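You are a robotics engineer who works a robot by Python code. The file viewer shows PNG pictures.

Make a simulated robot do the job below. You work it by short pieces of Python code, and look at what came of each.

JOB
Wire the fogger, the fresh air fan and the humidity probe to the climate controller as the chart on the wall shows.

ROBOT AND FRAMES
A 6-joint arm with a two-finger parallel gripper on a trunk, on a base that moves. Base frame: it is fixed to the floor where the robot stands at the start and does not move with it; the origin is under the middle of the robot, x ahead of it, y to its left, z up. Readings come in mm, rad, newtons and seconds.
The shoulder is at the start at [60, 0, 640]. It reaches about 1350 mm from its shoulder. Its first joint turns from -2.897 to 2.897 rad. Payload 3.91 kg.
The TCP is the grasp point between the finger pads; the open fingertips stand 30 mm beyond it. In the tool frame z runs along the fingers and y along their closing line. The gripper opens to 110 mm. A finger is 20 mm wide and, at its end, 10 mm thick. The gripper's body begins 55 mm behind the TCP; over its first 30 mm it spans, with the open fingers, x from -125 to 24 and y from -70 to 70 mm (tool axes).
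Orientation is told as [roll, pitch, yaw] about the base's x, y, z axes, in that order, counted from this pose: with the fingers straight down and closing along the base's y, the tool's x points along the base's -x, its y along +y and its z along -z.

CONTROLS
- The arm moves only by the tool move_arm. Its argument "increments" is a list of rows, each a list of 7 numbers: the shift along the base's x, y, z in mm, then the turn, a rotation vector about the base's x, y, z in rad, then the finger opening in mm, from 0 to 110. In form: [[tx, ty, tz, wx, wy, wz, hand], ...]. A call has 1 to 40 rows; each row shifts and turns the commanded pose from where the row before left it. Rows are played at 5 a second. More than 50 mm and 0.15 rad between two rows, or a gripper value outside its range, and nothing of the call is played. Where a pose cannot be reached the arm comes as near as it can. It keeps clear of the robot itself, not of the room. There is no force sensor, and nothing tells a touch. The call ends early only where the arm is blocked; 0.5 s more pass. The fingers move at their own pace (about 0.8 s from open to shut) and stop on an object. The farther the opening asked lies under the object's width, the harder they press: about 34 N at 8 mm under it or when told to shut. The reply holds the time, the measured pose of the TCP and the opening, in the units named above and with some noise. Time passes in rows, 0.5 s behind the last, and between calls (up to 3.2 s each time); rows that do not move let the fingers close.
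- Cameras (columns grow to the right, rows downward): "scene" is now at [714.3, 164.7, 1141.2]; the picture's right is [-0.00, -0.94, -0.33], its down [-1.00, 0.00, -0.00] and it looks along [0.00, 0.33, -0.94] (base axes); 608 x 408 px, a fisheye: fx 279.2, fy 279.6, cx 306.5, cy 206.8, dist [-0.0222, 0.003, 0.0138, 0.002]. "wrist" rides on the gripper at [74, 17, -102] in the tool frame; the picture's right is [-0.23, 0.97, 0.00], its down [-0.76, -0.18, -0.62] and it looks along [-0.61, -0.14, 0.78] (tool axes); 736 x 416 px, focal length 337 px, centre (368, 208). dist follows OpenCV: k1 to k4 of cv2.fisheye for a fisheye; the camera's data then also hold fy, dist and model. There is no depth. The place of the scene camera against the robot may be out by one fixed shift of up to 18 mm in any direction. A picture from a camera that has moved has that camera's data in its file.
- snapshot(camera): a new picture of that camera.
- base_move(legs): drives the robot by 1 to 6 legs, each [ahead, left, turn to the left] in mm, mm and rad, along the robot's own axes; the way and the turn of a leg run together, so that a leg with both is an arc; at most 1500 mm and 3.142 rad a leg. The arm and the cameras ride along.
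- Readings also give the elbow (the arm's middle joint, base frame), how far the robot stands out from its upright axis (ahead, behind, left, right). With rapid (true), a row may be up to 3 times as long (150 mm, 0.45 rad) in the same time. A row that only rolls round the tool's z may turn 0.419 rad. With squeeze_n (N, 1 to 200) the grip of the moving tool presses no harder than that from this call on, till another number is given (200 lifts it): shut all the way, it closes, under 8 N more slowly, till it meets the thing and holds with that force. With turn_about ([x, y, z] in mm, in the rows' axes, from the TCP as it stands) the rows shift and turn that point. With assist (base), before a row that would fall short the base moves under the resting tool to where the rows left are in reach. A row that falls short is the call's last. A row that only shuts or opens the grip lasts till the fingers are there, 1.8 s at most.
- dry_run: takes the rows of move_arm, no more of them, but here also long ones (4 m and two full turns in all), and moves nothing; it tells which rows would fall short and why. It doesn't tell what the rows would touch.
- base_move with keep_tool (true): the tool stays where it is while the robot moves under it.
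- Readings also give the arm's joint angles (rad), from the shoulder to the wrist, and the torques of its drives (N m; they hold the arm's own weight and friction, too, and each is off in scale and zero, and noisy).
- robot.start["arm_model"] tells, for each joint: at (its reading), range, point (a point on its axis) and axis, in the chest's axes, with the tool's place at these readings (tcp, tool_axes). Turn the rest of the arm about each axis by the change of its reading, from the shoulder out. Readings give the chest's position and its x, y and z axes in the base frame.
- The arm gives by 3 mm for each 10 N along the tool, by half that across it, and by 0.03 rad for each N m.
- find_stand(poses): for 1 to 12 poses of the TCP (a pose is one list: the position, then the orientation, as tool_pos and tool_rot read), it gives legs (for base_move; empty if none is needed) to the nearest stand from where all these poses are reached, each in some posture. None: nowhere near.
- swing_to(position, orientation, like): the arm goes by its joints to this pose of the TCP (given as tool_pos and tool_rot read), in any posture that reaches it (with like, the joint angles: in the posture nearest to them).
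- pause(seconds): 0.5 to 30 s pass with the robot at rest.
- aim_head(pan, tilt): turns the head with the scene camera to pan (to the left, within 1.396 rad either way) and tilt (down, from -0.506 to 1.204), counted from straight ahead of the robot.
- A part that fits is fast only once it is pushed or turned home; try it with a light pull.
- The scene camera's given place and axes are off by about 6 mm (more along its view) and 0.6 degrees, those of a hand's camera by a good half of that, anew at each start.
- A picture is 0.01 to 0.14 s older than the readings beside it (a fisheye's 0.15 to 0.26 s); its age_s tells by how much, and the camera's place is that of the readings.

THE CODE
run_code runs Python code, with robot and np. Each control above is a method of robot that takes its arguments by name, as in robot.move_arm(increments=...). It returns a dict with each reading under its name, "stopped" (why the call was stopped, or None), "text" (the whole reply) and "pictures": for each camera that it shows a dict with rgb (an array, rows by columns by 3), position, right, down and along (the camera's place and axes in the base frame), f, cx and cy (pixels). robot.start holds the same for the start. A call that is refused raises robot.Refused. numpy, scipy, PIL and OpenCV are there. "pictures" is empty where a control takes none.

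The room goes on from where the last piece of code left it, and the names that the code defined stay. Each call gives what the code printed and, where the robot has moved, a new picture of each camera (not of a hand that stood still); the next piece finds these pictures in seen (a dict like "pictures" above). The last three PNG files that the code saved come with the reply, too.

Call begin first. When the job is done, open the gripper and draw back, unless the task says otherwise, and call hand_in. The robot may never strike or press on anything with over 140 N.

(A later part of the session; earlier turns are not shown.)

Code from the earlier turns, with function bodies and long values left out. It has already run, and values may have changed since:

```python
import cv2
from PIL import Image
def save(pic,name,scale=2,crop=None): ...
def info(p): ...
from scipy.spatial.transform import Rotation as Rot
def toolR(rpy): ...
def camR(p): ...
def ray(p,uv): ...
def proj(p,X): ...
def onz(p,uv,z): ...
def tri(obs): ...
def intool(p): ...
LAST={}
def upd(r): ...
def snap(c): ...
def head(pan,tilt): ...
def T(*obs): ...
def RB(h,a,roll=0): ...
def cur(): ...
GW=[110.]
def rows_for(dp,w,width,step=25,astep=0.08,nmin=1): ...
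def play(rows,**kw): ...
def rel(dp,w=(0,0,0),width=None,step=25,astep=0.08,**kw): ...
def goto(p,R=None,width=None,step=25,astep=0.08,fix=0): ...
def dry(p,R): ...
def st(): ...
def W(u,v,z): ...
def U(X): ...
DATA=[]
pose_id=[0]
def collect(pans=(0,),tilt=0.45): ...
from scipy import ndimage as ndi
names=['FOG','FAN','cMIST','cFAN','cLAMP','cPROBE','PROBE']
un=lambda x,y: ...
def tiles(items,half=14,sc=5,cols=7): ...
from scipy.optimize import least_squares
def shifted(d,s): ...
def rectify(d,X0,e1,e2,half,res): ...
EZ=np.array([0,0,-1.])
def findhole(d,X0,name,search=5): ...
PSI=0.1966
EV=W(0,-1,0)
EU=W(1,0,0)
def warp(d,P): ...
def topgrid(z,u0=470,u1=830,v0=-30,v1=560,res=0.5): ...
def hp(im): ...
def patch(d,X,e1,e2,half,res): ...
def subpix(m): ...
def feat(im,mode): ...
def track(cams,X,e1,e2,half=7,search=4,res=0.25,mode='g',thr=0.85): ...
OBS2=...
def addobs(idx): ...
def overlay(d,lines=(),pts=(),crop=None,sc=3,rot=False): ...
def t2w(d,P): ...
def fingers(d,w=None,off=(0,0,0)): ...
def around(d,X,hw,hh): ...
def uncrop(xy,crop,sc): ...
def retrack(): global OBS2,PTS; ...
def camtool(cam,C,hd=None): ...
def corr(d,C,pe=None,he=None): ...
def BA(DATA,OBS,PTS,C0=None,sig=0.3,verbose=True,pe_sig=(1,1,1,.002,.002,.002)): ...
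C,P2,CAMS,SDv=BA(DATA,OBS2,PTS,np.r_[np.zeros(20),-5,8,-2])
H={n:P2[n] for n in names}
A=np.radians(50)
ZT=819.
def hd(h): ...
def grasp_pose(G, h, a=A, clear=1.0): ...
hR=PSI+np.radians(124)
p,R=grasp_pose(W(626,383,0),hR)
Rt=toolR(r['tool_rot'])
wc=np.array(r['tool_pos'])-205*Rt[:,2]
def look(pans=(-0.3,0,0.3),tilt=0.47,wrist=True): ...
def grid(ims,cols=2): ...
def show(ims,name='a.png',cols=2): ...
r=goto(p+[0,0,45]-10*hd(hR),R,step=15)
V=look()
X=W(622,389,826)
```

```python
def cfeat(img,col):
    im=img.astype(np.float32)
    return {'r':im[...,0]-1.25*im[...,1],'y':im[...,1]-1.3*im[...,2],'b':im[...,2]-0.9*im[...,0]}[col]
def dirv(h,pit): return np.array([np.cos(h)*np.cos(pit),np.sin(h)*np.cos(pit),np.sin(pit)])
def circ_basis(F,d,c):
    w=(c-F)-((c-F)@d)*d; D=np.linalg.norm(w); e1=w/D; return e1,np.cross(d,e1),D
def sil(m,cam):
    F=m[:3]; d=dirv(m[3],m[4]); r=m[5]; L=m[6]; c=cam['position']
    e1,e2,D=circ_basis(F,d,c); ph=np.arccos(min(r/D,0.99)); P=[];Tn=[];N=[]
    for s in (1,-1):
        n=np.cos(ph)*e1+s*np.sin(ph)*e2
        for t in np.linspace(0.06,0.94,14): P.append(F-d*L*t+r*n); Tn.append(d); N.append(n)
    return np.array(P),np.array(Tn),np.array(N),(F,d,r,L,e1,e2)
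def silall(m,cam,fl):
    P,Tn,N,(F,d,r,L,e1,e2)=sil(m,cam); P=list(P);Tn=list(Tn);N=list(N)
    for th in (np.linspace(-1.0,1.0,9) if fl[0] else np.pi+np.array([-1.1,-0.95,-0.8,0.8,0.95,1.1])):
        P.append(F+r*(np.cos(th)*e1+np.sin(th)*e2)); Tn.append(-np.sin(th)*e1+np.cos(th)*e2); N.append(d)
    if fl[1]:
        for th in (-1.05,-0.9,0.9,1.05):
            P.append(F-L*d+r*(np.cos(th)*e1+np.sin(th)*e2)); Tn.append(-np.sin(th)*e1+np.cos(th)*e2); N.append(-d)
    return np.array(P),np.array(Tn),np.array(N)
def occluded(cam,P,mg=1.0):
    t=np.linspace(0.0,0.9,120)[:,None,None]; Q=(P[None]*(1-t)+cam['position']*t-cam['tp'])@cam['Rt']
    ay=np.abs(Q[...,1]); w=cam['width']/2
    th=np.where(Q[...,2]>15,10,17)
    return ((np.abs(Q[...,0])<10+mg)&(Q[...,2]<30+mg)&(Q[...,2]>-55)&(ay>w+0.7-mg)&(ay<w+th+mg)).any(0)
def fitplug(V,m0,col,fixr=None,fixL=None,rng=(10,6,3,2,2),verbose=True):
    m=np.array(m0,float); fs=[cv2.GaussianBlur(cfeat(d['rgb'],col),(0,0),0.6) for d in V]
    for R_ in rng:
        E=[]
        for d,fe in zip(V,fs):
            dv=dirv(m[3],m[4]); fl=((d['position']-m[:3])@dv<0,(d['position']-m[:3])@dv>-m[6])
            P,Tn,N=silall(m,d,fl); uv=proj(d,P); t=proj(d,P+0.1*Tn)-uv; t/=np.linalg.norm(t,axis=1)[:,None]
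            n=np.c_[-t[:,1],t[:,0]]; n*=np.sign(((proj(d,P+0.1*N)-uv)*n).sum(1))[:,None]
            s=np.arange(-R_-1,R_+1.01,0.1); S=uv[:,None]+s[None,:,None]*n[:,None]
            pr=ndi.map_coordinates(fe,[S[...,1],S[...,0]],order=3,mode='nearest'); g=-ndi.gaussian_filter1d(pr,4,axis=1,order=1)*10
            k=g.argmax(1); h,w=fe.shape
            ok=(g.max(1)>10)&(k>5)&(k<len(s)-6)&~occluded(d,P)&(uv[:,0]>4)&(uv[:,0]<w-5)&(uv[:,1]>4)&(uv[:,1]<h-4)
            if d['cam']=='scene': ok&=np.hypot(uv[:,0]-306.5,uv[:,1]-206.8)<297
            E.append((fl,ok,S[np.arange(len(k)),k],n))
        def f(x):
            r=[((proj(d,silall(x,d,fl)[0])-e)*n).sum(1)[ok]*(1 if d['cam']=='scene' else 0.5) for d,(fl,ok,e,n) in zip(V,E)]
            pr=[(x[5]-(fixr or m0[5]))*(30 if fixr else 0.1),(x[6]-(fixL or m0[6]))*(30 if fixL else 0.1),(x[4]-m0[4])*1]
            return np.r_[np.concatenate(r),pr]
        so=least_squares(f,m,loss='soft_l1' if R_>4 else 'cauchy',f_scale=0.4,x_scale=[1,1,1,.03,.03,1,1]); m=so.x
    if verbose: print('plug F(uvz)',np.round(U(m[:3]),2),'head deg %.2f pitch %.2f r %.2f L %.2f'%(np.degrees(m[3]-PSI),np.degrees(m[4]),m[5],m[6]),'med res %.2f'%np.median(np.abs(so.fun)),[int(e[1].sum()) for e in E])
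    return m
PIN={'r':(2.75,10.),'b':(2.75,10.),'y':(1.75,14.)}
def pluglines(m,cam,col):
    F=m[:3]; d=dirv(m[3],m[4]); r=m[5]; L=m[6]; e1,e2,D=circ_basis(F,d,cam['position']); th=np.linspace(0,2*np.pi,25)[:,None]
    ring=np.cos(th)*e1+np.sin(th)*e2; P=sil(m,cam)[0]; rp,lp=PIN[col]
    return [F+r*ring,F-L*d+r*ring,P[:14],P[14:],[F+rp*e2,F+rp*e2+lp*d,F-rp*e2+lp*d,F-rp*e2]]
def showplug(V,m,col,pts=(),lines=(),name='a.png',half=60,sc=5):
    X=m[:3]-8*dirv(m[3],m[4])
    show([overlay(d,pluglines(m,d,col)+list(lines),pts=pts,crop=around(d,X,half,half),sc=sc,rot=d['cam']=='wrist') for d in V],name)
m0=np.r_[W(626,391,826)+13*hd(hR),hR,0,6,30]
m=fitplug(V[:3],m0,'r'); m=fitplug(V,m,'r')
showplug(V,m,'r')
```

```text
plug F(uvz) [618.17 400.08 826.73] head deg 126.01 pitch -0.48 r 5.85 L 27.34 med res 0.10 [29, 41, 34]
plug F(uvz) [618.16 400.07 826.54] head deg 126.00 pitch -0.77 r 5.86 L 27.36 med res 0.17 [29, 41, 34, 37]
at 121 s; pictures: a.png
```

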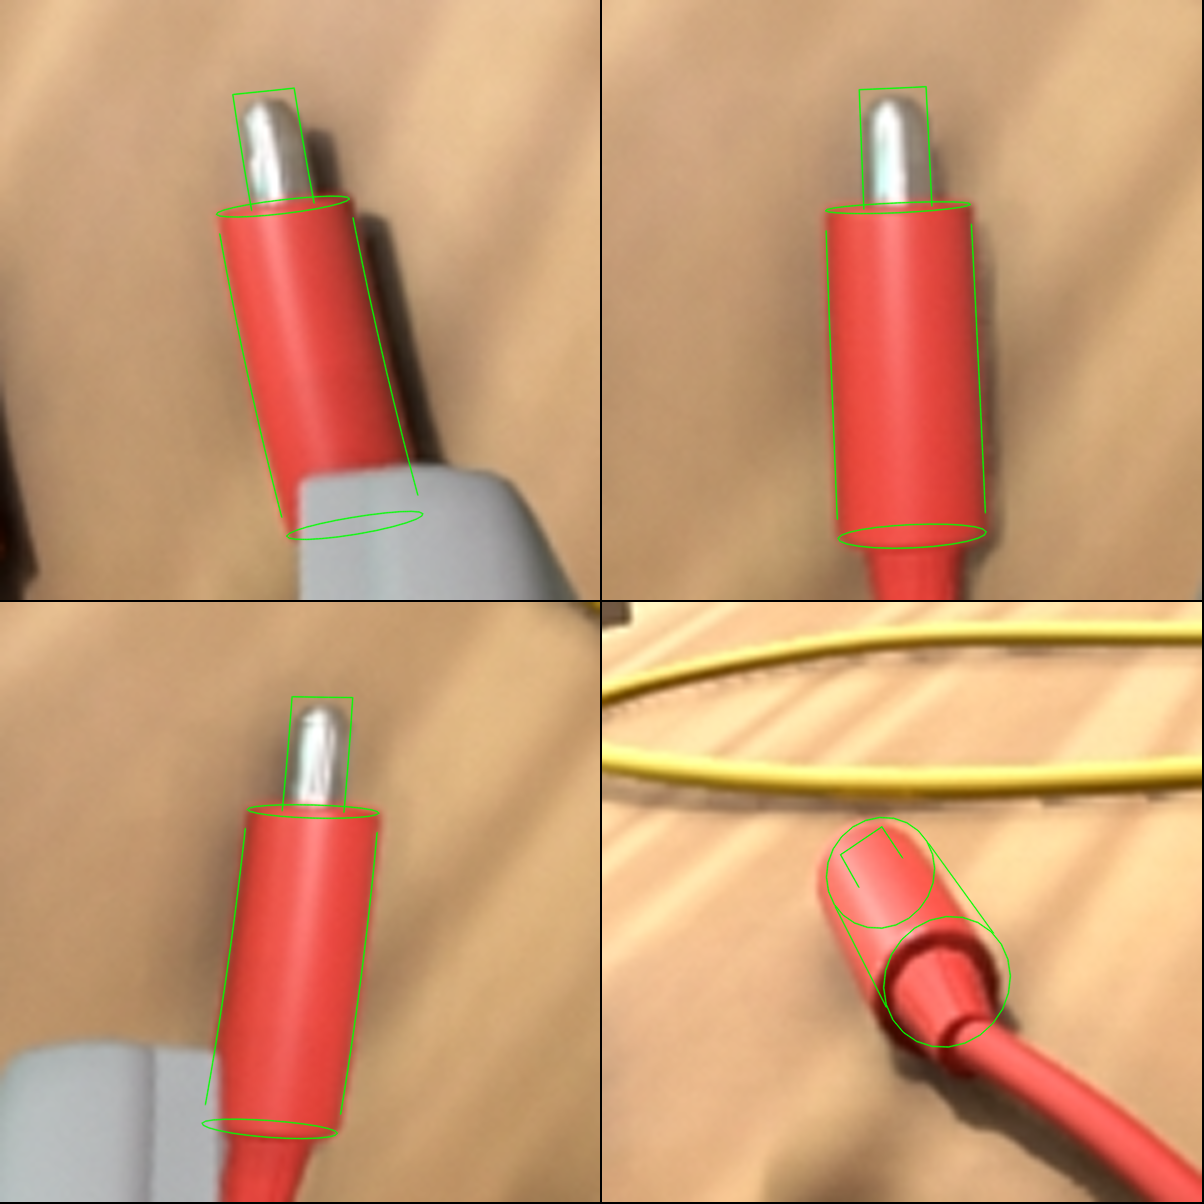

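```python
PIN['r']=(2.75,9.3); PIN['b']=(2.75,9.3)
def servo(p,R,tol=0.6,atol=0.005,n=3,step=15,width=None):
    for i in range(n):
        p0,Rc=cur(); w=Rot.from_matrix(R@Rc.T).as_rotvec(); e=np.array(p)-p0
        if i>0 and np.linalg.norm(e)<tol and np.linalg.norm(w)<atol: break
        r=rel(e,w,width=width,step=step)
        if r['stopped']: return r
        upd(robot.pause(seconds=0.5))
    p0,Rc=cur(); print('servo err',np.round(U(np.array(p)-p0),1),np.round(U(Rot.from_matrix(R@Rc.T).as_rotvec())*1e3,1),'n',i)
    return r
def plug_grasp(m,back=19.5,clear=0.3,a=A):
    d=hd(m[3]); mid=m[:3]-dirv(m[3],m[4])*back; R=RB(m[3],a)
    return np.r_[mid[:2],mid[2]-m[5]+clear]-R@np.array([10,0,30.]),R
def intoolplug(m,d):
    F=(m[:3]-d['tp'])@d['Rt']; dv=dirv(m[3],m[4])@d['Rt']; return F,dv
p,R=plug_grasp(m); print(U(p))
servo(p+[0,0,8],R,width=26); st()
V=look()
m=fitplug(V[:3],m,'r')
showplug(V,m,'r',lines=fingers(V[0]))
p2,R2=plug_grasp(m); print(np.round(U(p2-cur()[0]),2))
```

```text
[639.35566359 370.90376512 848.19379478]
servo err [ 1.4  0.6 -0.7] [-1.8  1.9  0.8] n 2
{'time': 124.4, 'tool_pos': [553.3, 487.8, 856.9], 'tool_rot': [-0.004, -0.873, 2.398], 'width': 25.8, 'joint angles': [-0.56, 0.274, 0.0, 1.765, 0.841, 1.454, -2.098], 'head pan, tilt': [0.3, 0.468]}
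plug F(uvz) [616.99 399.28 826.21] head deg 125.99 pitch -0.45 r 5.93 L 27.34 med res 0.11 [22, 30, 25]
[ 0.25 -0.22 -9.22]
at 128 s; pictures: scene, wrist, a.png
```

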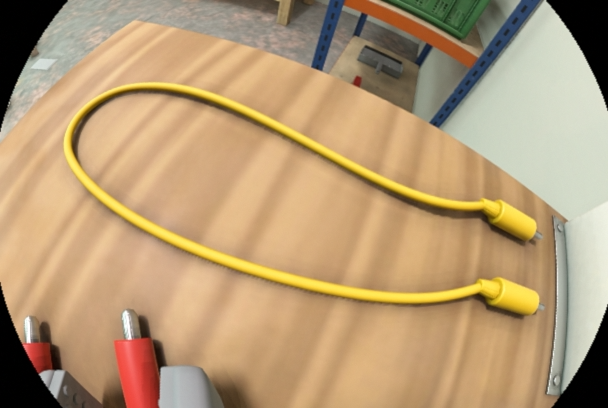

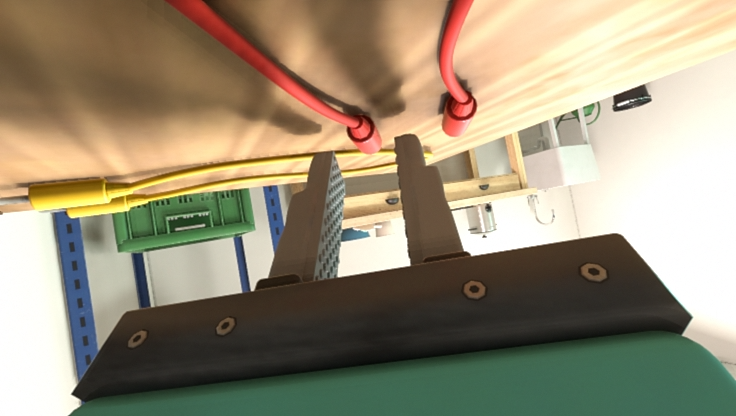

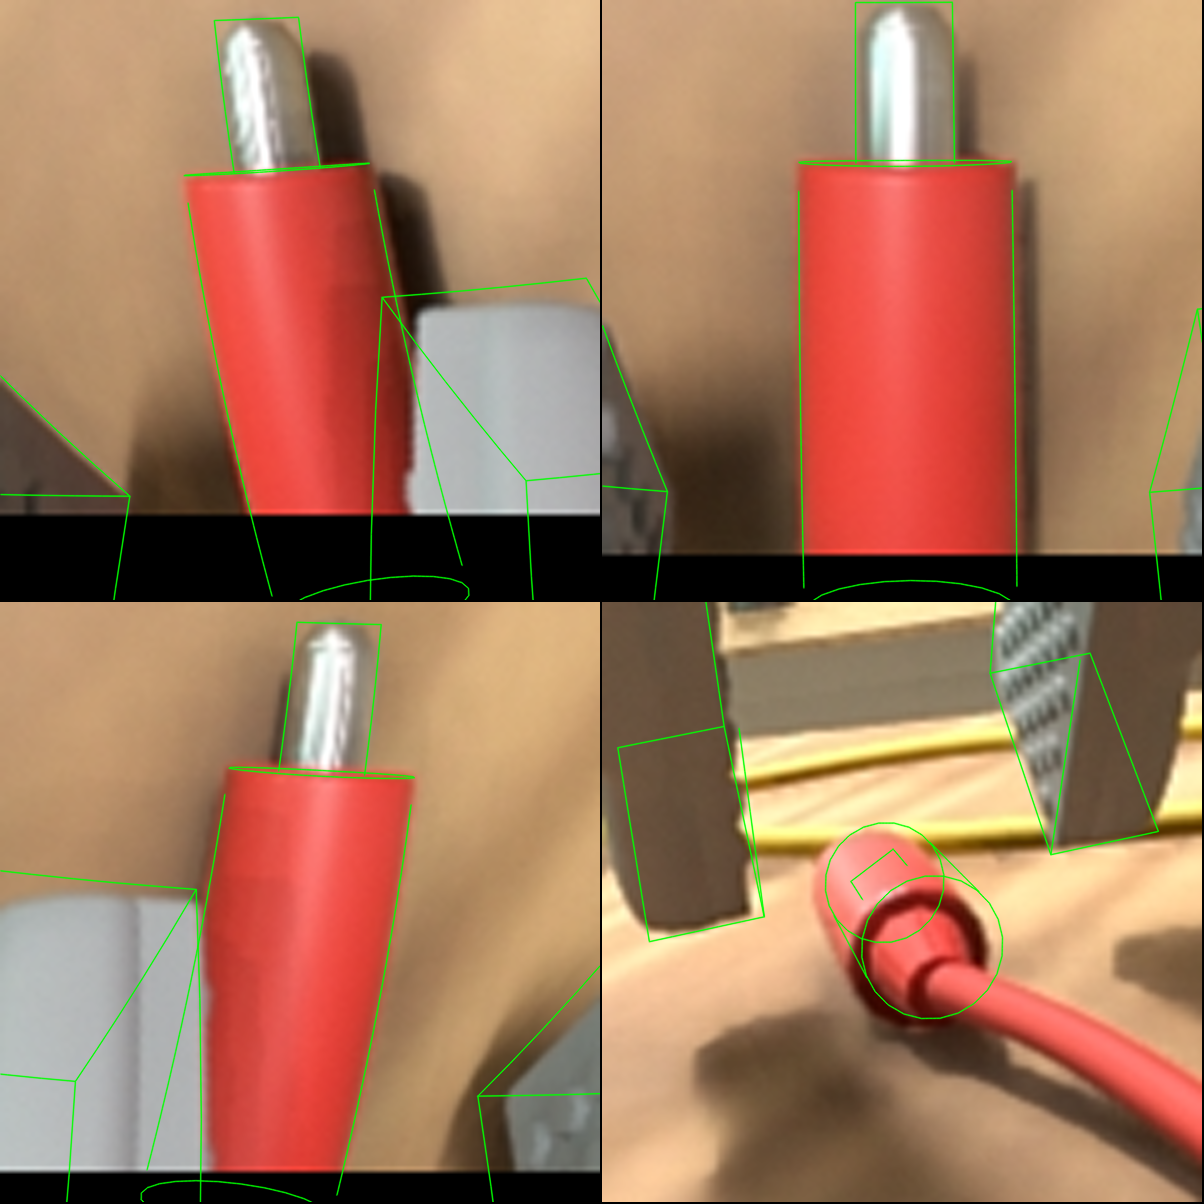

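```python
head(0,0.47)
print(LAST['joint torques'])
r=rel(p2-cur()[0],step=3); upd(robot.pause(seconds=0.6)); st(); print(LAST['joint torques'])
V=look((0,))
d=V[-1]
show([overlay(d,crop=(318,120,428,190),sc=10,rot=True),overlay(V[0],crop=(230,230,450,408),sc=4)],cols=1)
```

```text
[0.34, -39.55, 0.73, -18.38, 1.05, 0.71, -0.04]
{'time': 131.7, 'tool_pos': [555.1, 488.5, 847.6], 'tool_rot': [-0.004, -0.873, 2.398], 'width': 25.8, 'joint angles': [-0.56, 0.283, 0.0, 1.772, 0.843, 1.443, -2.108], 'head pan, tilt': [0.0, 0.468]}
[0.5, -40.89, 0.32, -18.33, 1.0, 0.64, 0.11]
at 132 s; pictures: scene, wrist, a.png
```

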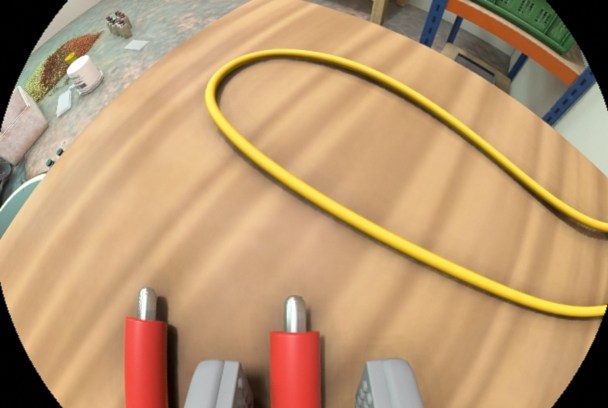

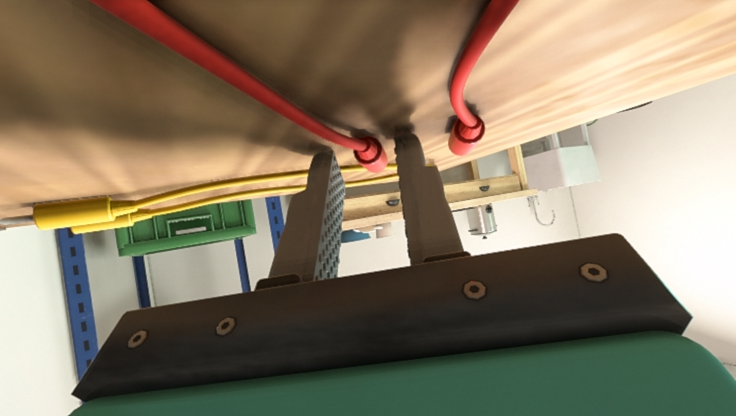

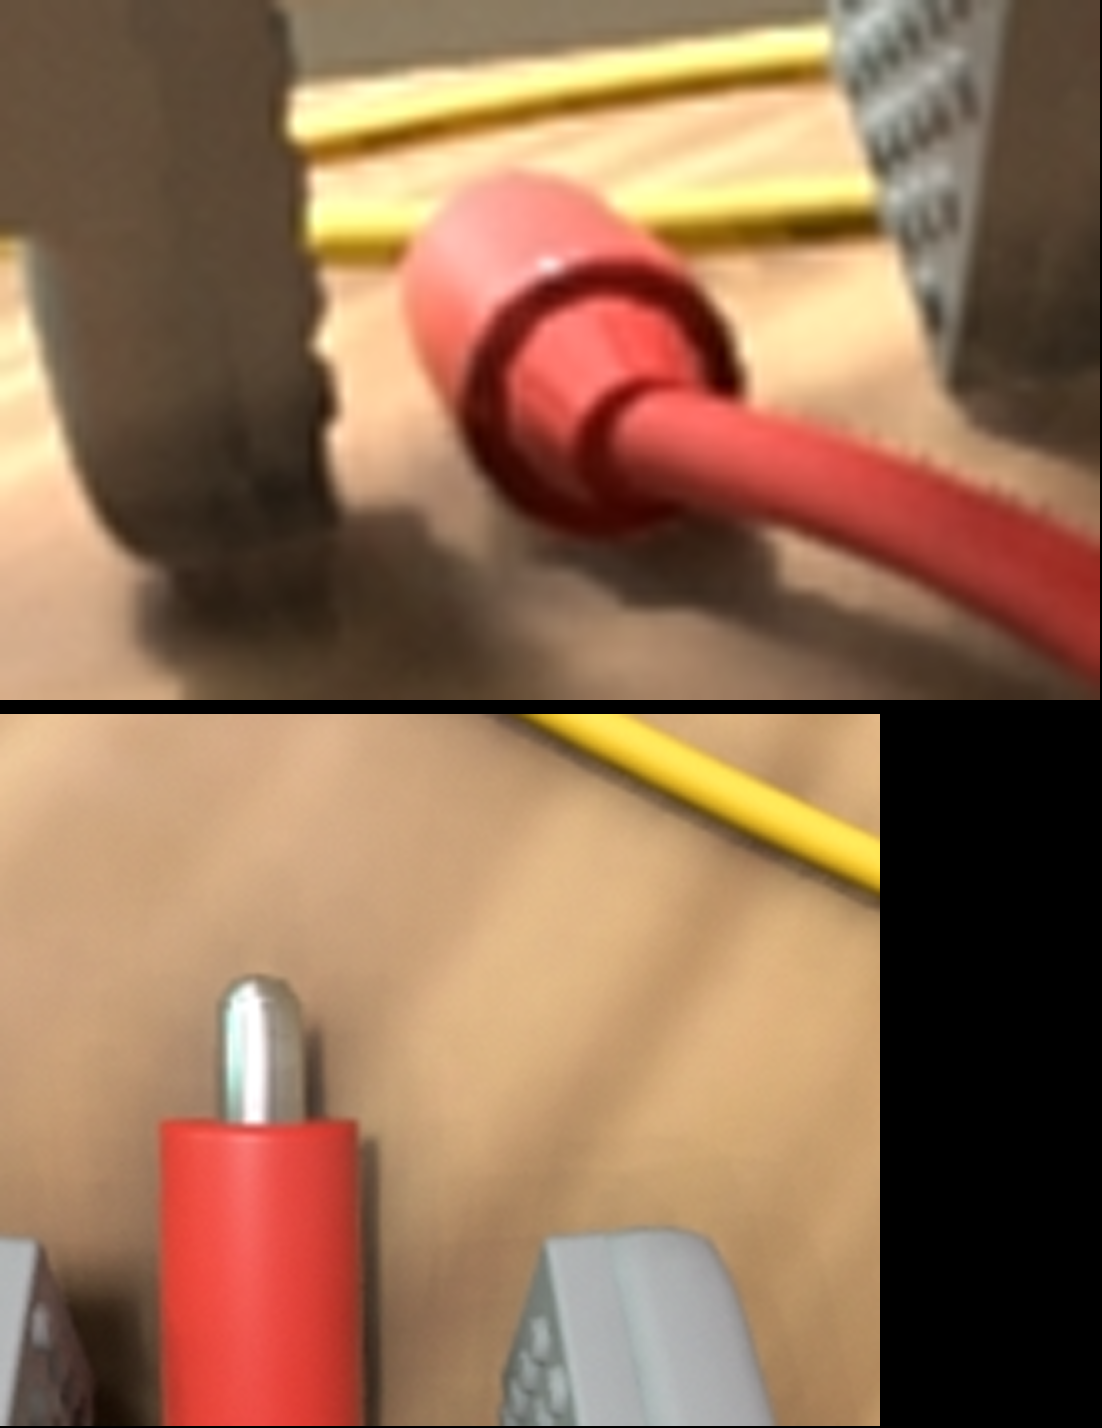

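```python
r=rel([0,0,-1.2]); upd(robot.pause(seconds=0.5)); st(); print(LAST['joint torques'])
def grip(ws):
    GW[0]=ws[-1]; return play([[0,0,0,0,0,0,float(w)] for w in ws])
grip([20,15,11,6,0,0]); st(); print(LAST['joint torques'])
Va=look((0,))
r=rel([0,0,25],step=5); st()
V=look()
m1=m.copy(); m1[2]+=25
m1=fitplug(V[:3],m1,'r')
print(intoolplug(m1,V[0]))
showplug(V,m1,'r',lines=fingers(V[0]))
show([overlay(x[-1],crop=(318,120,428,190),sc=10,rot=True) for x in (Va,V)],'b.png',cols=1)
```

```text
{'time': 133.0, 'tool_pos': [554.9, 489.3, 847.6], 'tool_rot': [-0.003, -0.873, 2.398], 'width': 25.8, 'joint angles': [-0.562, 0.284, 0.0, 1.772, 0.841, 1.443, -2.108], 'head pan, tilt': [0.0, 0.468]}
[-1.33, -38.69, 0.84, -17.51, 1.1, 0.69, 0.05]
{'time': 134.6, 'tool_pos': [555.0, 489.1, 847.2], 'tool_rot': [-0.011, -0.878, 2.404], 'width': 11.0, 'joint angles': [-0.56, 0.283, 0.0, 1.773, 0.846, 1.443, -2.115], 'head pan, tilt': [0.0, 0.468]}
[1.21, -37.25, 0.92, -17.18, 0.71, 0.07, -0.02]
{'time': 137.2, 'tool_pos': [555.7, 490.1, 872.2], 'tool_rot': [-0.012, -0.872, 2.405], 'width': 10.9, 'joint angles': [-0.56, 0.267, 0.0, 1.745, 0.841, 1.471, -2.082], 'head pan, tilt': [0.0, 0.468]}
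plug F(uvz) [620.83 401.48 851.58] head deg 125.65 pitch -1.19 r 5.98 L 11.79 med res 0.10 [31, 27, 27]
(array([-7.01579326, -1.00286407, 40.41575462]), array([-0.62724392, -0.00600369,  0.77879973]))
at 143 s; pictures: scene, wrist, a.png, b.png
```

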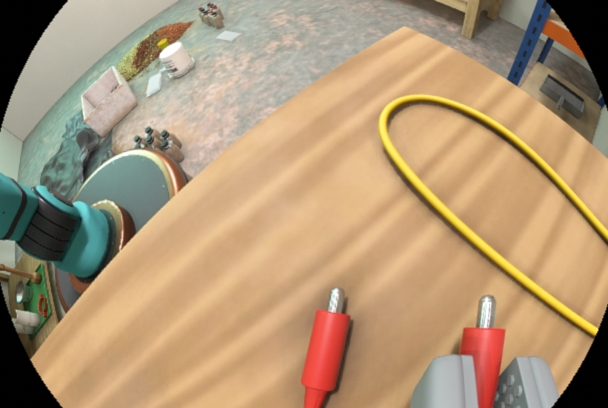

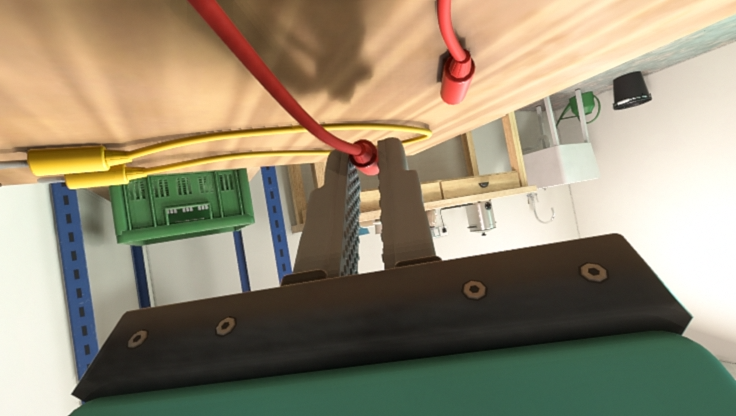

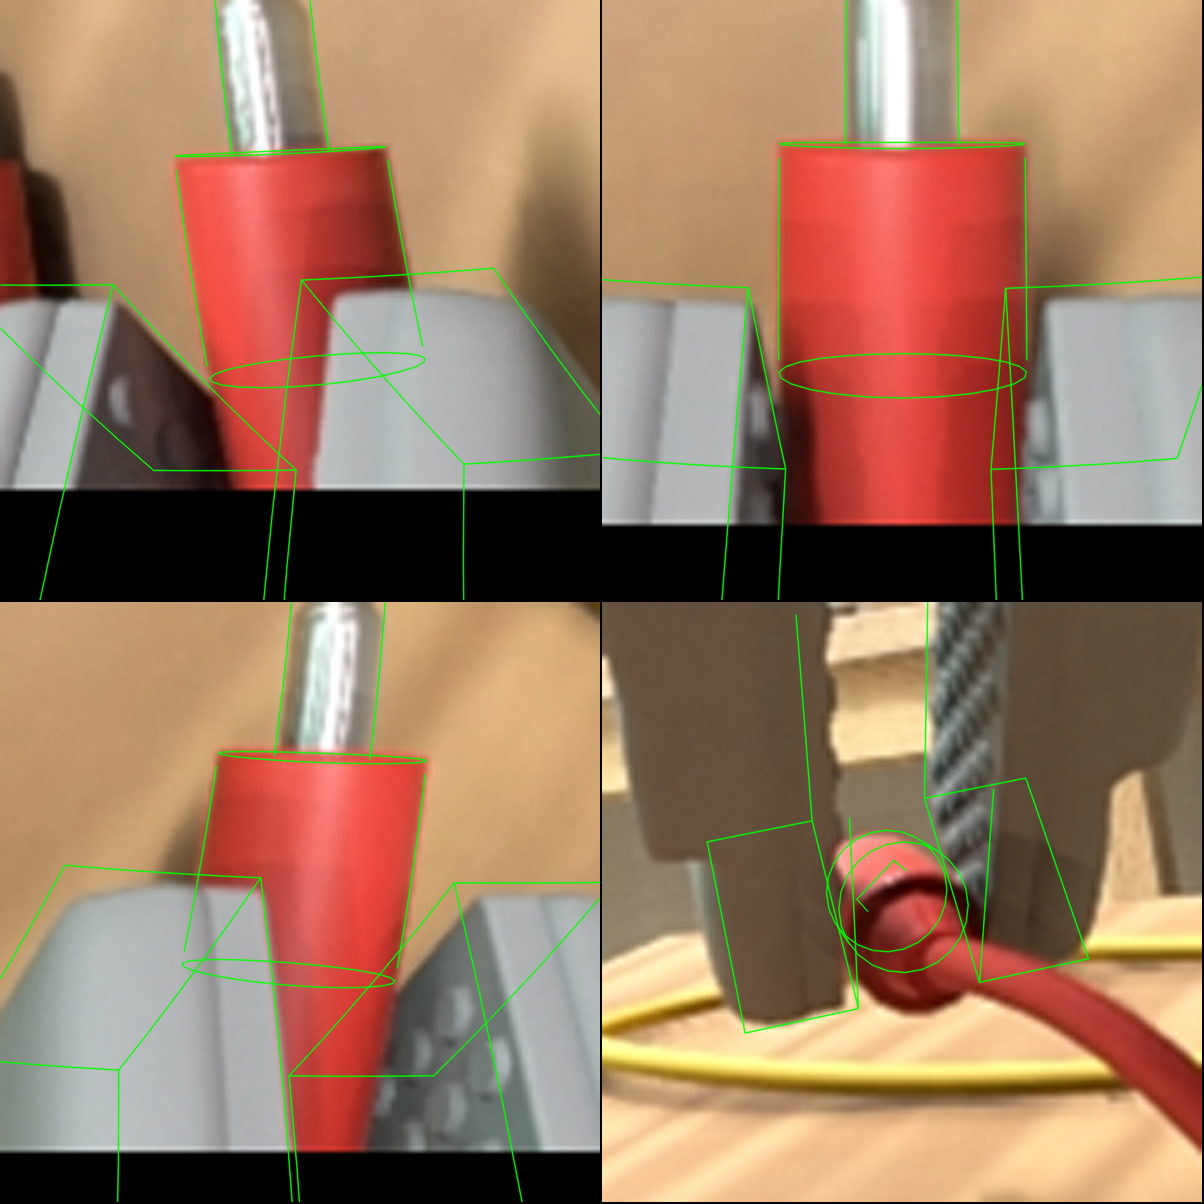

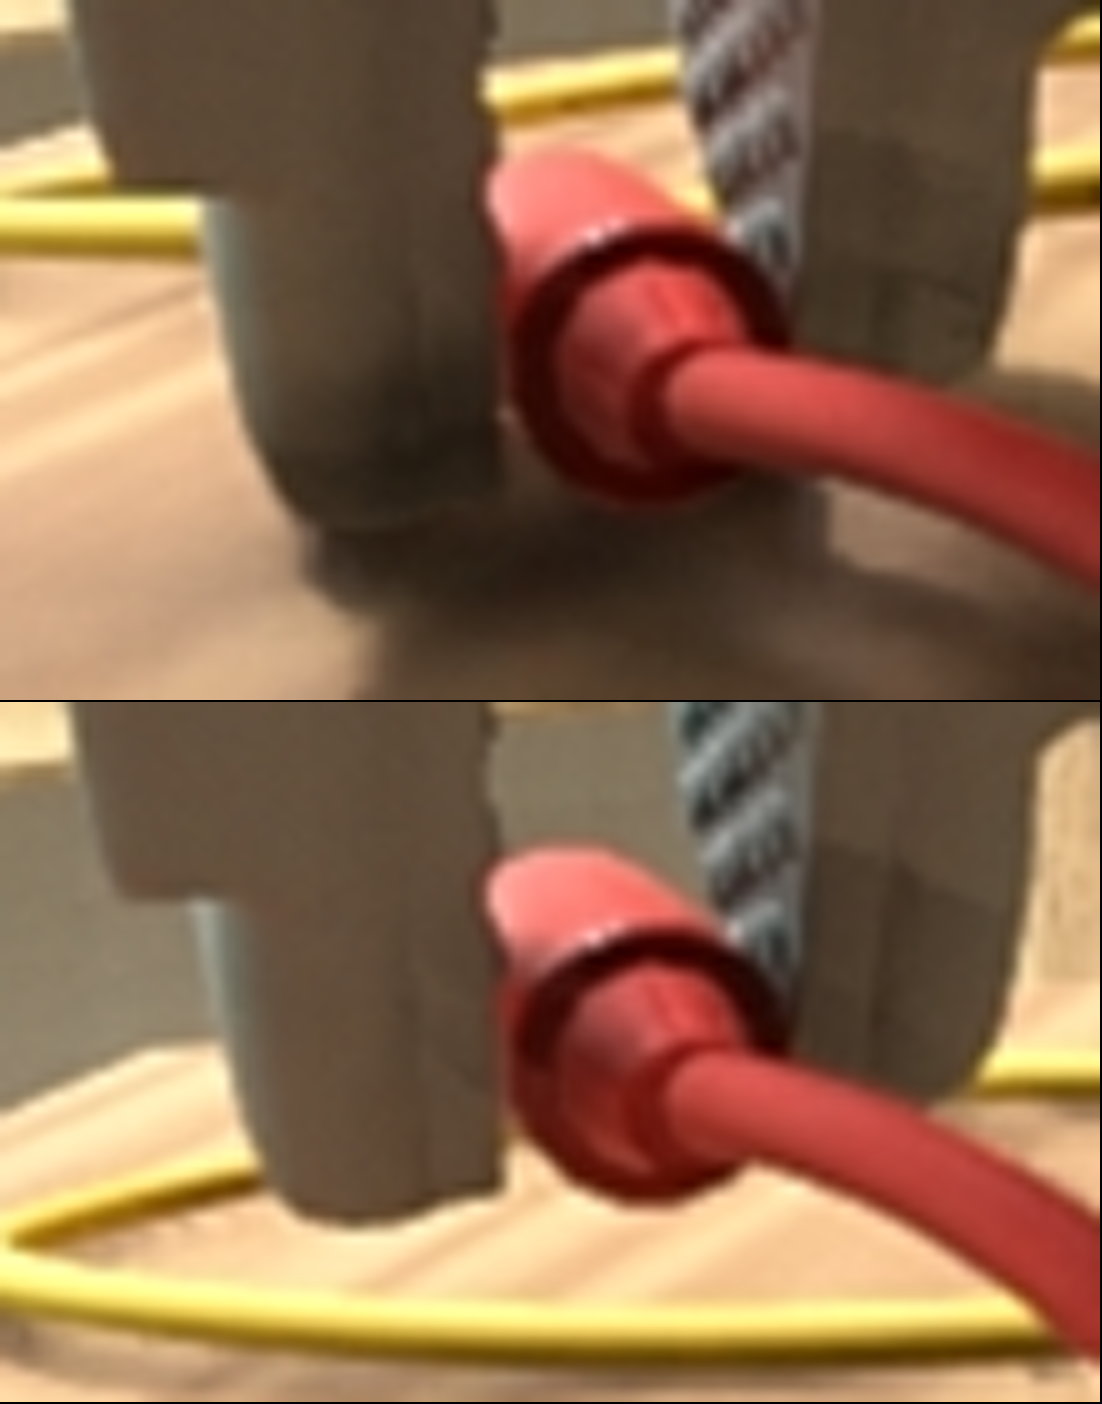

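```python
Ft,dt=intoolplug(m1,V[0]); Ft[1]=0; dt=np.array([-np.cos(0.878),0,np.sin(0.878)])
head(0,0.47)
r=rel([0,0,50],step=12)
r=goto(W(640,320,930),RB(PSI+1.05,A),step=15,astep=0.06); st()
a=snap('scene')
r=goto(W(680,225,925),RB(PSI,A),step=15,astep=0.06); st()
Image.fromarray(a['rgb']).save('a.png')
```

```text
{'time': 150.7, 'tool_pos': [565.5, 436.8, 930.1], 'tool_rot': [0.005, -0.877, 1.243], 'width': 10.9, 'joint angles': [-0.562, -0.051, 0.0, 2.025, 0.942, 0.648, -1.312], 'head pan, tilt': [0.0, 0.468]}
{'time': 155.1, 'tool_pos': [622.9, 354.4, 923.8], 'tool_rot': [-0.01, -0.873, 0.202], 'width': 10.9, 'joint angles': [-0.674, -0.079, 0.0, 2.061, -0.848, 0.496, 1.101], 'head pan, tilt': [0.0, 0.468]}
at 155 s; pictures: scene, wrist, a.png
```

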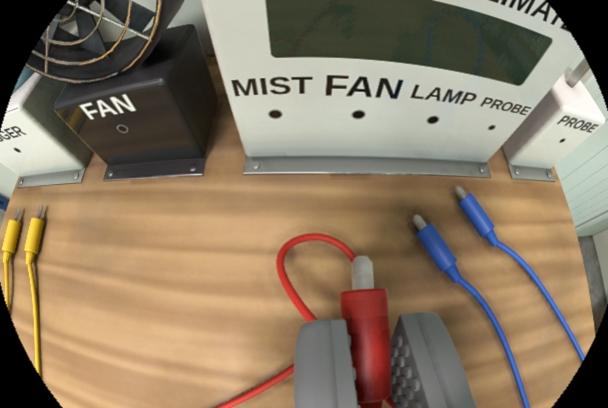

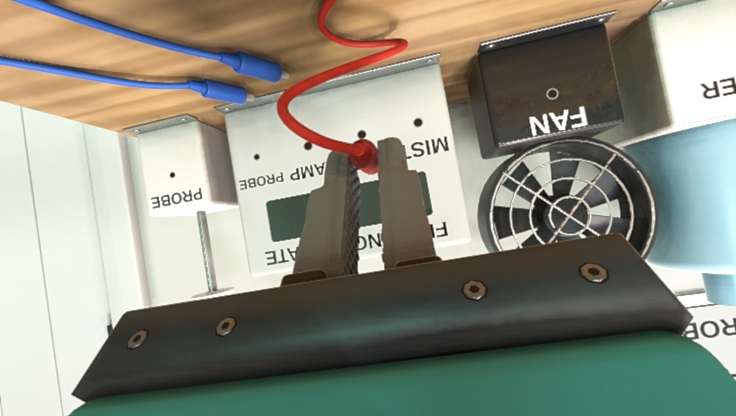

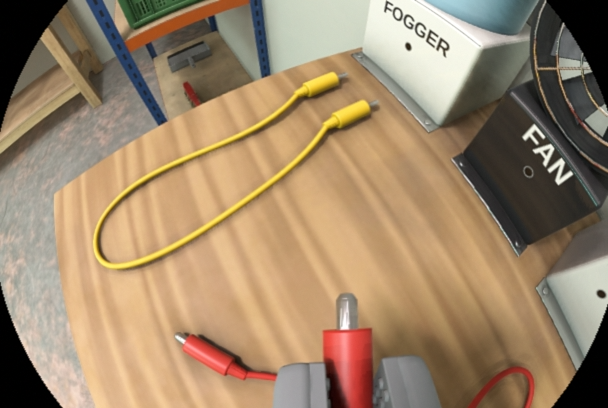

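```python
LEN={'r':27.4,'b':27.4,'y':27.4}; RAD={'r':5.95,'b':5.95,'y':5.95}
def ins_R(dt):
    R=RB(PSI,A); dv=R@dt; ax=np.cross(dv,EU); return Rot.from_rotvec(ax/max(np.linalg.norm(ax),1e-9)*np.arcsin(np.linalg.norm(ax))).as_matrix()@R
def pre_pose(name,col,gap):
    R=ins_R(dt); return H[name]-EU*(gap+PIN[col][1])-R@Ft,R
def model_now(d,col):
    dv=d['Rt']@dt; return np.r_[d['tp']+d['Rt']@Ft,np.arctan2(dv[1],dv[0]),np.arcsin(dv[2]),RAD[col],LEN[col]]
def measure(name,col,pans=(-0.3,0,0.3),V=None,showit=True):
    if V is None: V=look(pans)
    S=[d for d in V if d['cam']=='scene']
    m=fitplug(S,model_now(V[0],col),col,fixL=LEN[col],rng=(6,3,2,2))
    ob=[]; X0=H[name]
    for it in range(2):
        ob=[]
        for d in S:
            f=findhole(d,X0,name,search=4 if it==0 else 2)
            if f is not None and f[1]>0.6: ob.append((d,f[0],f[1]))
        X0,res=tri([o[:2] for o in ob])
    Xh=X0
    print('hole',np.round(U(Xh),2),'vs map',np.round(U(Xh-H[name]),2),res,[round(float(o[2]),2) for o in ob])
    m0=model_now(V[0],col); dv=dirv(m[3],0.5*(m[4]+m0[4])); tip=m[:3]+dv*PIN[col][1]
    e=U(Xh-tip); print('hole - tip (u,v,z)',np.round(e,2),' expected head %.2f pitch %.2f'%(np.degrees(m0[3]-PSI),np.degrees(m0[4])),'F tool',np.round(intoolplug(m,V[0])[0],2))
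    if showit:
        th=np.linspace(0,2*np.pi,25)[:,None]; ring=Xh+PIN[col][0]*(np.cos(th)*EV+np.sin(th)*EZ)
        X=(Xh+m[:3])/2
        show([overlay(d,pluglines(m,d,col)+[ring],crop=around(d,X,75,75),sc=4,rot=d['cam']=='wrist') for d in V])
    return V,m,Xh,e
p,R=pre_pose('cFAN','r',25); print(U(p))
goto(p-15*EU+[0,0,10],R,step=12)
servo(p,R,n=2,step=8); st()
V,m,Xh,e=measure('cFAN','r')
```

```text
[739.69959367 212.65206342 883.8940307 ]
servo err [-0.1  0.7 -0.4] [-0.  -1.   2.6] n 1
{'time': 159.9, 'tool_pos': [684.1, 352.4, 884.3], 'tool_rot': [0.0, -0.877, 0.194], 'width': 10.9, 'joint angles': [-0.602, 0.024, 0.0, 2.03, -0.911, 0.394, 1.141], 'head pan, tilt': [0.0, 0.468]}
plug F(uvz) [775.75 211.8  863.45] head deg -0.75 pitch -0.55 r 6.02 L 27.40 med res 0.20 [15, 18, 19]
hole [809.24 211.81 863.76] vs map [-0.34 -0.84  0.28] [array([-0.1,  0. ]), array([0.3, 0. ]), array([-0.2, -0. ])] [0.97, 0.95, 0.97]
hole - tip (u,v,z) [24.19  0.13  0.35]  expected head -0.15 pitch -0.06 F tool [-6.99 -0.09 41.  ]
at 166 s; pictures: scene, wrist, a.png
```

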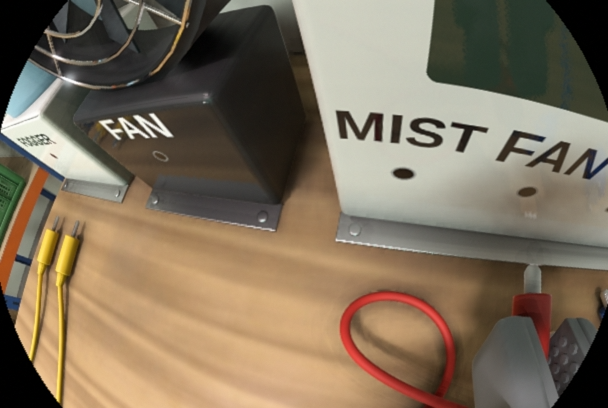

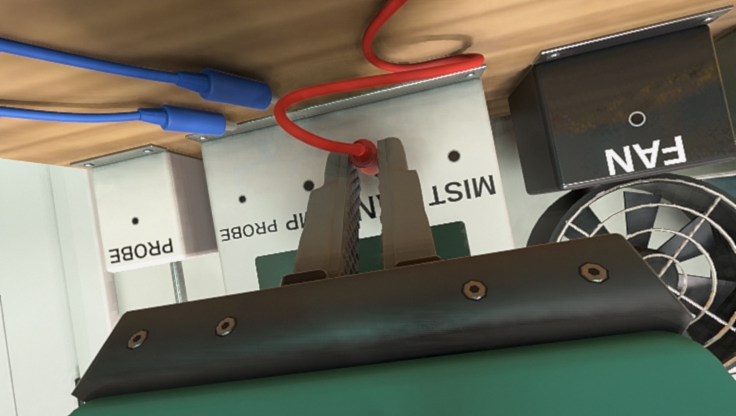

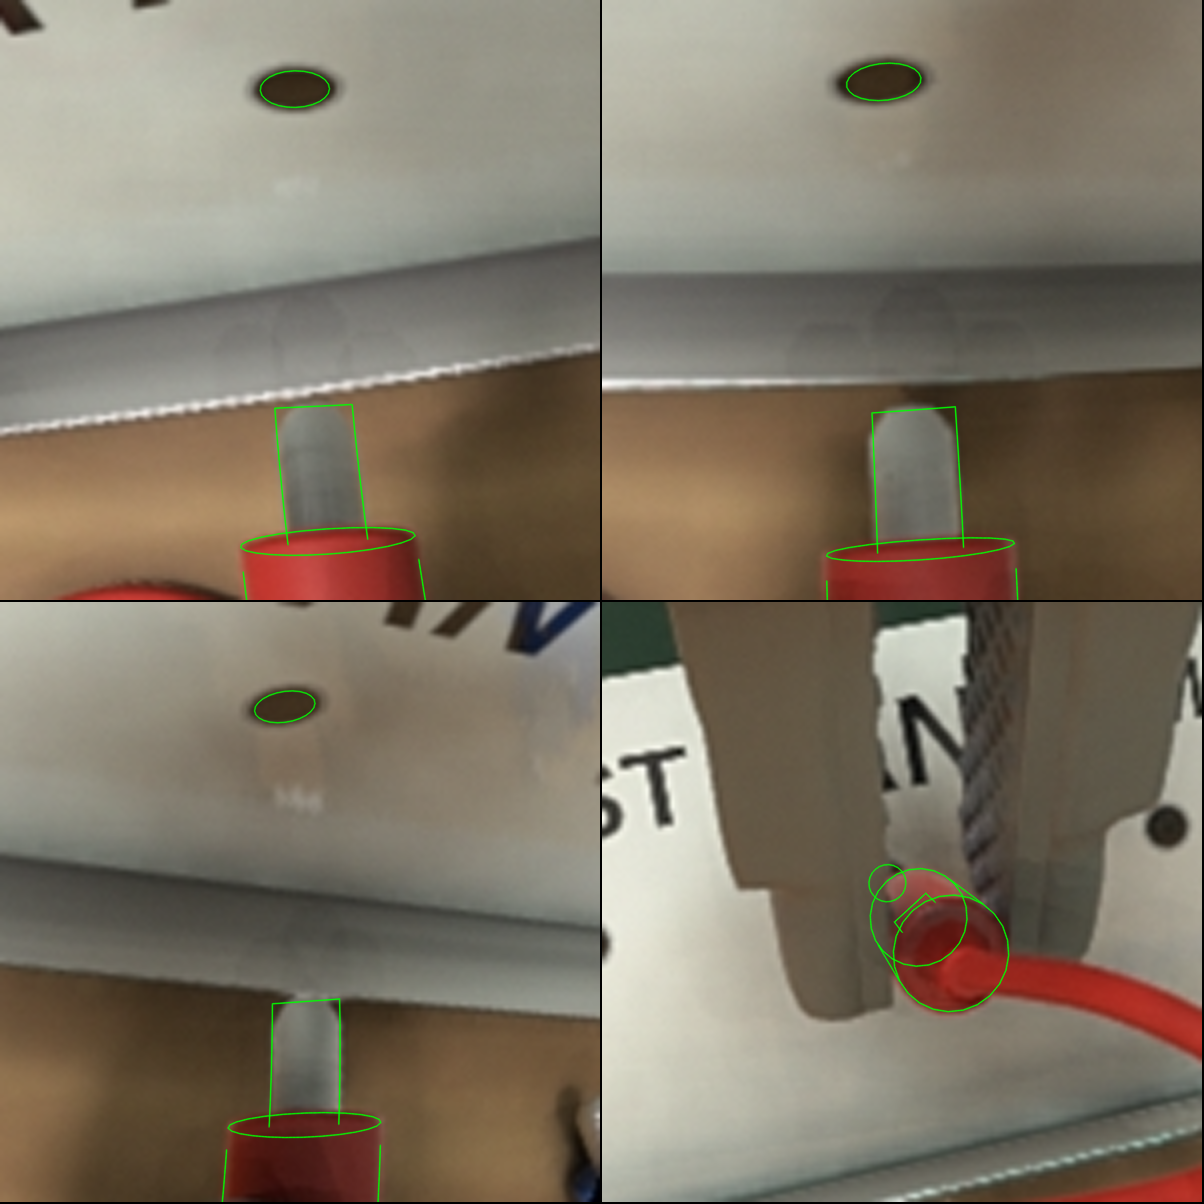

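```python
PIN['r']=(2.75,9.5); PIN['b']=(2.75,9.5)
Ft=intoolplug(m,V[0])[0]
r=rel(W(e[0]-0.2-4,e[1],e[2]),step=4); st(); print(LAST['joint torques'])
V,m,Xh,e=measure('cFAN','r')
```

```text
{'time': 167.3, 'tool_pos': [703.5, 357.9, 884.5], 'tool_rot': [0.0, -0.877, 0.194], 'width': 10.9, 'joint angles': [-0.592, 0.054, 0.0, 1.997, -0.895, 0.389, 1.119], 'head pan, tilt': [0.302, 0.468]}
[0.51, -26.97, 0.54, -19.06, -0.33, -0.34, 0.01]
plug F(uvz) [795.99 213.67 864.22] head deg -0.44 pitch 0.08 r 5.97 L 27.40 med res 0.19 [16, 18, 17]
hole [809.26 212.43 865.13] vs map [-0.32 -0.23  1.65] [array([-0.2, -0.8]), array([-0.1,  0.8])] [0.91, 0.8]
hole - tip (u,v,z) [ 3.77 -1.17  0.9 ]  expected head -0.15 pitch -0.06 F tool [-7.28 -0.   40.77]
at 171 s; pictures: scene, wrist, a.png
```

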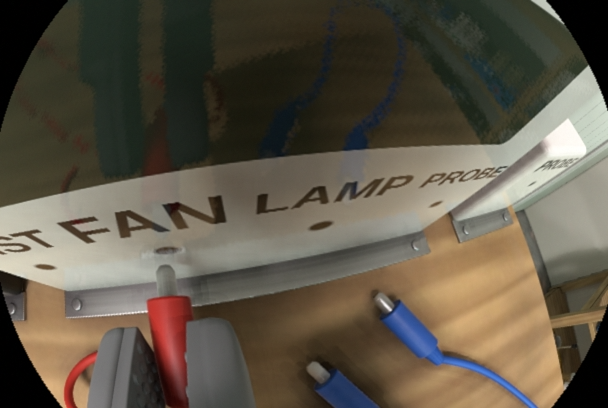

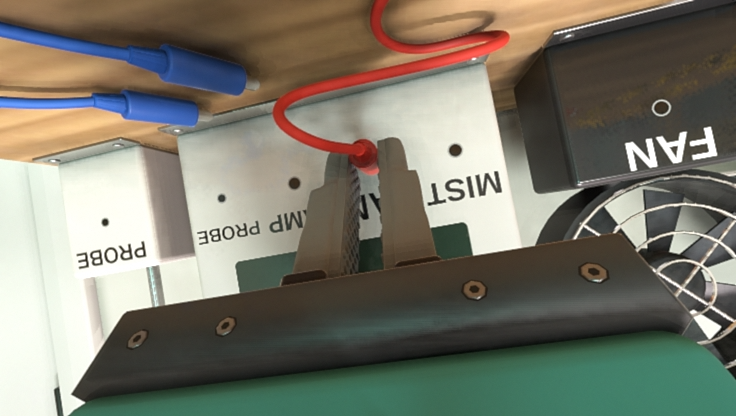

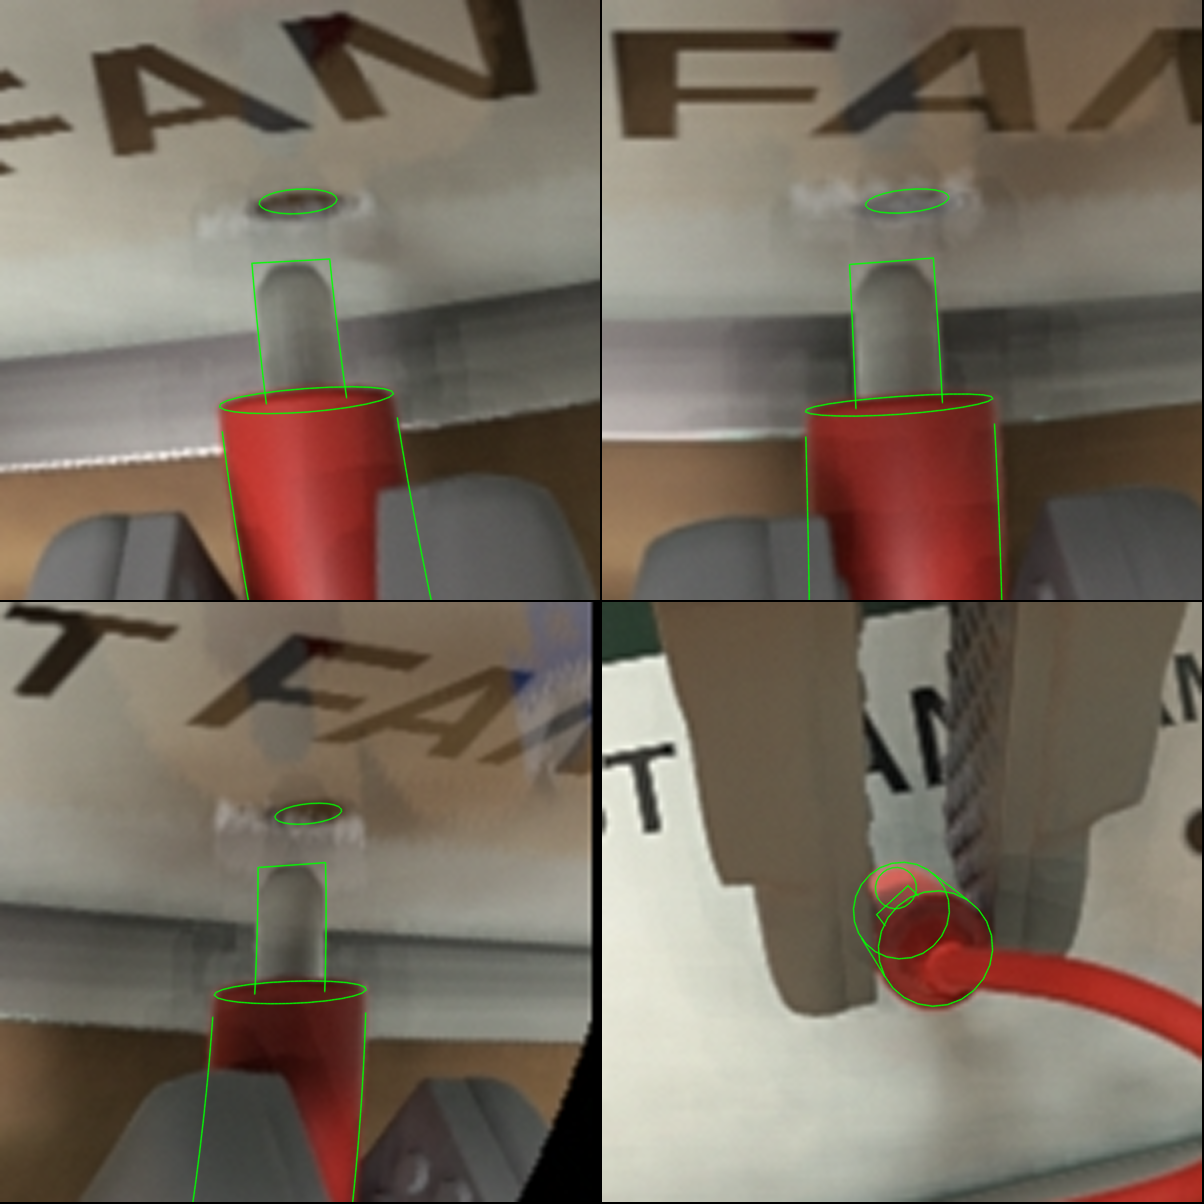

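```python
UF=809.6
def onface(d,uv):
    r_=ray(d,uv)[0]; return d['position']+r_*(UF-d['position']@EU)/(r_@EU)
TEMPL={}
for n in P2:
    if n[0]!='f': continue
    best=None
    for i,nn,uv in OBS2:
        if nn==n and DATA[i]['cam']=='wrist':
            d=CAMS[i]; X=onface(d,uv); L=np.linalg.norm(X-d['position'])
            corners=X+9*np.array([EV+EZ,EV-EZ,-EV+EZ,-EV-EZ,EV,-EV,EZ,-EZ])
            if occluded(d,corners,2).any(): continue
            if best is None or L<best[0]: best=(L,d,X)
    if best: TEMPL[n]=(best[2],cv2.GaussianBlur(feat(patch(best[1],best[2],EV,EZ,8,0.2)[0],'g'),(0,0),2))
print(list(TEMPL))
def facefeats(d,skip=()):
    out=[]
    for n in names:
        if n in skip or occluded(d,H[n]+5*np.array([EV,-EV,EZ,-EZ]),1).any(): continue
        f=findhole(d,H[n],n,search=3)
        if f is not None and f[1]>0.85: out.append((n,H[n],f[0]))
    for n,(X,t) in TEMPL.items():
        if occluded(d,X+8*np.array([EV+EZ,EV-EZ,-EV+EZ,-EV-EZ,EV,-EV,EZ,-EZ]),1).any(): continue
        im,ok,g=patch(d,X,EV,EZ,11,0.2)
        if not ok.all(): continue
        mm=cv2.matchTemplate(cv2.GaussianBlur(feat(im,'g'),(0,0),3),t,cv2.TM_CCOEFF_NORMED); s=subpix(mm)
        if s is None or mm.max()<0.9: continue
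        out.append((n,X,proj(d,X+(s[0]*0.2-3)*EV+(s[1]*0.2-3)*EZ)[0]))
    return out
def register(d,skip=(),verbose=True):
    ft=facefeats(d,skip); X=np.array([f[1] for f in ft]); uv=np.array([f[2] for f in ft])
    f=lambda pe: np.r_[((proj(corr(d,C,pe),X)-uv)/0.25).ravel(),pe/np.array([1.5,1.5,1.5,.002,.002,.002])]
    so=least_squares(f,np.zeros(6),loss='soft_l1',x_scale=[1,1,1,.003,.003,.003])
    if verbose: print('reg',[f[0] for f in ft],'res %.2f'%(np.median(np.abs(so.fun[:-6]))*0.25),np.round(U(so.x[:3]),2),np.round(U(so.x[3:])*1e3,1))
    return corr(d,C,so.x)
w=register(V[-1],skip=['cFAN'])
print('Ft',Ft)
tipt=Ft+dt*9.5
print('hole - tip',np.round(U(H['cFAN']-(w['tp']+w['Rt']@tipt)),2))
for d in V[:3]:
    w=register(d,skip=['cFAN']); print('hole - tip',np.round(U(H['cFAN']-(w['tp']+w['Rt']@tipt)),2))
```

```text
['f0', 'f1', 'f2', 'f3', 'f4', 'f5', 'f6', 'f7', 'f8', 'f9', 'f10', 'f11', 'f12', 'f13', 'f14', 'f15', 'f16', 'f17', 'f18', 'f19', 'f20', 'f21', 'f22', 'f23']
reg ['cMIST', 'cLAMP', 'cPROBE', 'PROBE', 'f2', 'f3', 'f4', 'f9', 'f10', 'f11', 'f12', 'f13', 'f21', 'f23'] res 0.09 [-0.1   0.19 -0.45] [ 0.6 -0.3 -0.3]
Ft [-6.98514367 -0.08602281 41.00359579]
hole - tip [ 4.19 -1.1   0.07]
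reg ['cMIST', 'cLAMP', 'cPROBE', 'PROBE', 'f6', 'f7', 'f8', 'f9', 'f10', 'f11', 'f23'] res 0.26 [ 0.06  0.19 -0.63] [-0.6 -4.3 -0.6]
hole - tip [ 3.94 -1.06  0.07]
reg ['cMIST', 'cLAMP', 'cPROBE', 'f4', 'f5', 'f7', 'f8', 'f9', 'f21'] res 0.28 [ 0.02  0.5  -0.36] [ 2.3 -1.2  0.8]
hole - tip [ 4.05 -1.49 -0.06]
reg ['cMIST', 'f2', 'f3', 'f4', 'f5', 'f6', 'f21'] res 0.20 [-0.19  0.49 -0.74] [1.  0.8 0.4]
hole - tip [ 4.3  -1.44  0.41]
at 171 s; pictures: none, as the robot has not moved
```

```python
def wsnap():
    q=snap('wrist'); q['cam']='wrist'; q['pid']=-1; return corr(q,C)
def offset(name,col,verbose=False):
    upd(robot.pause(seconds=0.5)); w=register(wsnap(),skip=[name],verbose=verbose)
    e=U(H[name]-(w['tp']+w['Rt']@(Ft+dt*PIN[col][1])))+BIAS
    dv=U(w['Rt']@dt)
    print('  e',np.round(e,2),'axis deg',np.round(np.degrees(dv[1:]),2),'tq',LAST['joint torques'],'w',LAST['width'])
    return e,w
BIAS=np.zeros(3)
def align(name,col,gap,tol=0.25,n=8):
    for i in range(n):
        e,w=offset(name,col)
        if np.hypot(e[1],e[2])<tol and abs(e[0]-gap)<1.0: break
        rel(W(e[0]-gap,e[1],e[2]),step=3)
    return e
head(0,0.47)
e=align('cFAN','r',2.0)
```

```text
e [ 4.17 -1.1   0.04] axis deg [-0.17 -0.04] tq [1.15, -28.2, 0.78, -19.31, -0.29, -0.31, 0.0] w 10.9
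  e [ 2.11  0.24 -0.33] axis deg [-0.19 -0.04] tq [0.28, -28.54, 0.05, -20.13, -0.36, -0.44, -0.03] w 10.9
  e [2.1  0.6  0.32] axis deg [-0.18 -0.04] tq [-0.01, -27.46, 1.24, -19.23, -0.27, -0.28, -0.01] w 10.9
  e [ 2.03 -0.07 -0.07] axis deg [-0.18 -0.04] tq [0.91, -28.2, 1.48, -19.2, -0.42, -0.34, 0.02] w 10.9
at 176 s; pictures: scene, wrist
```

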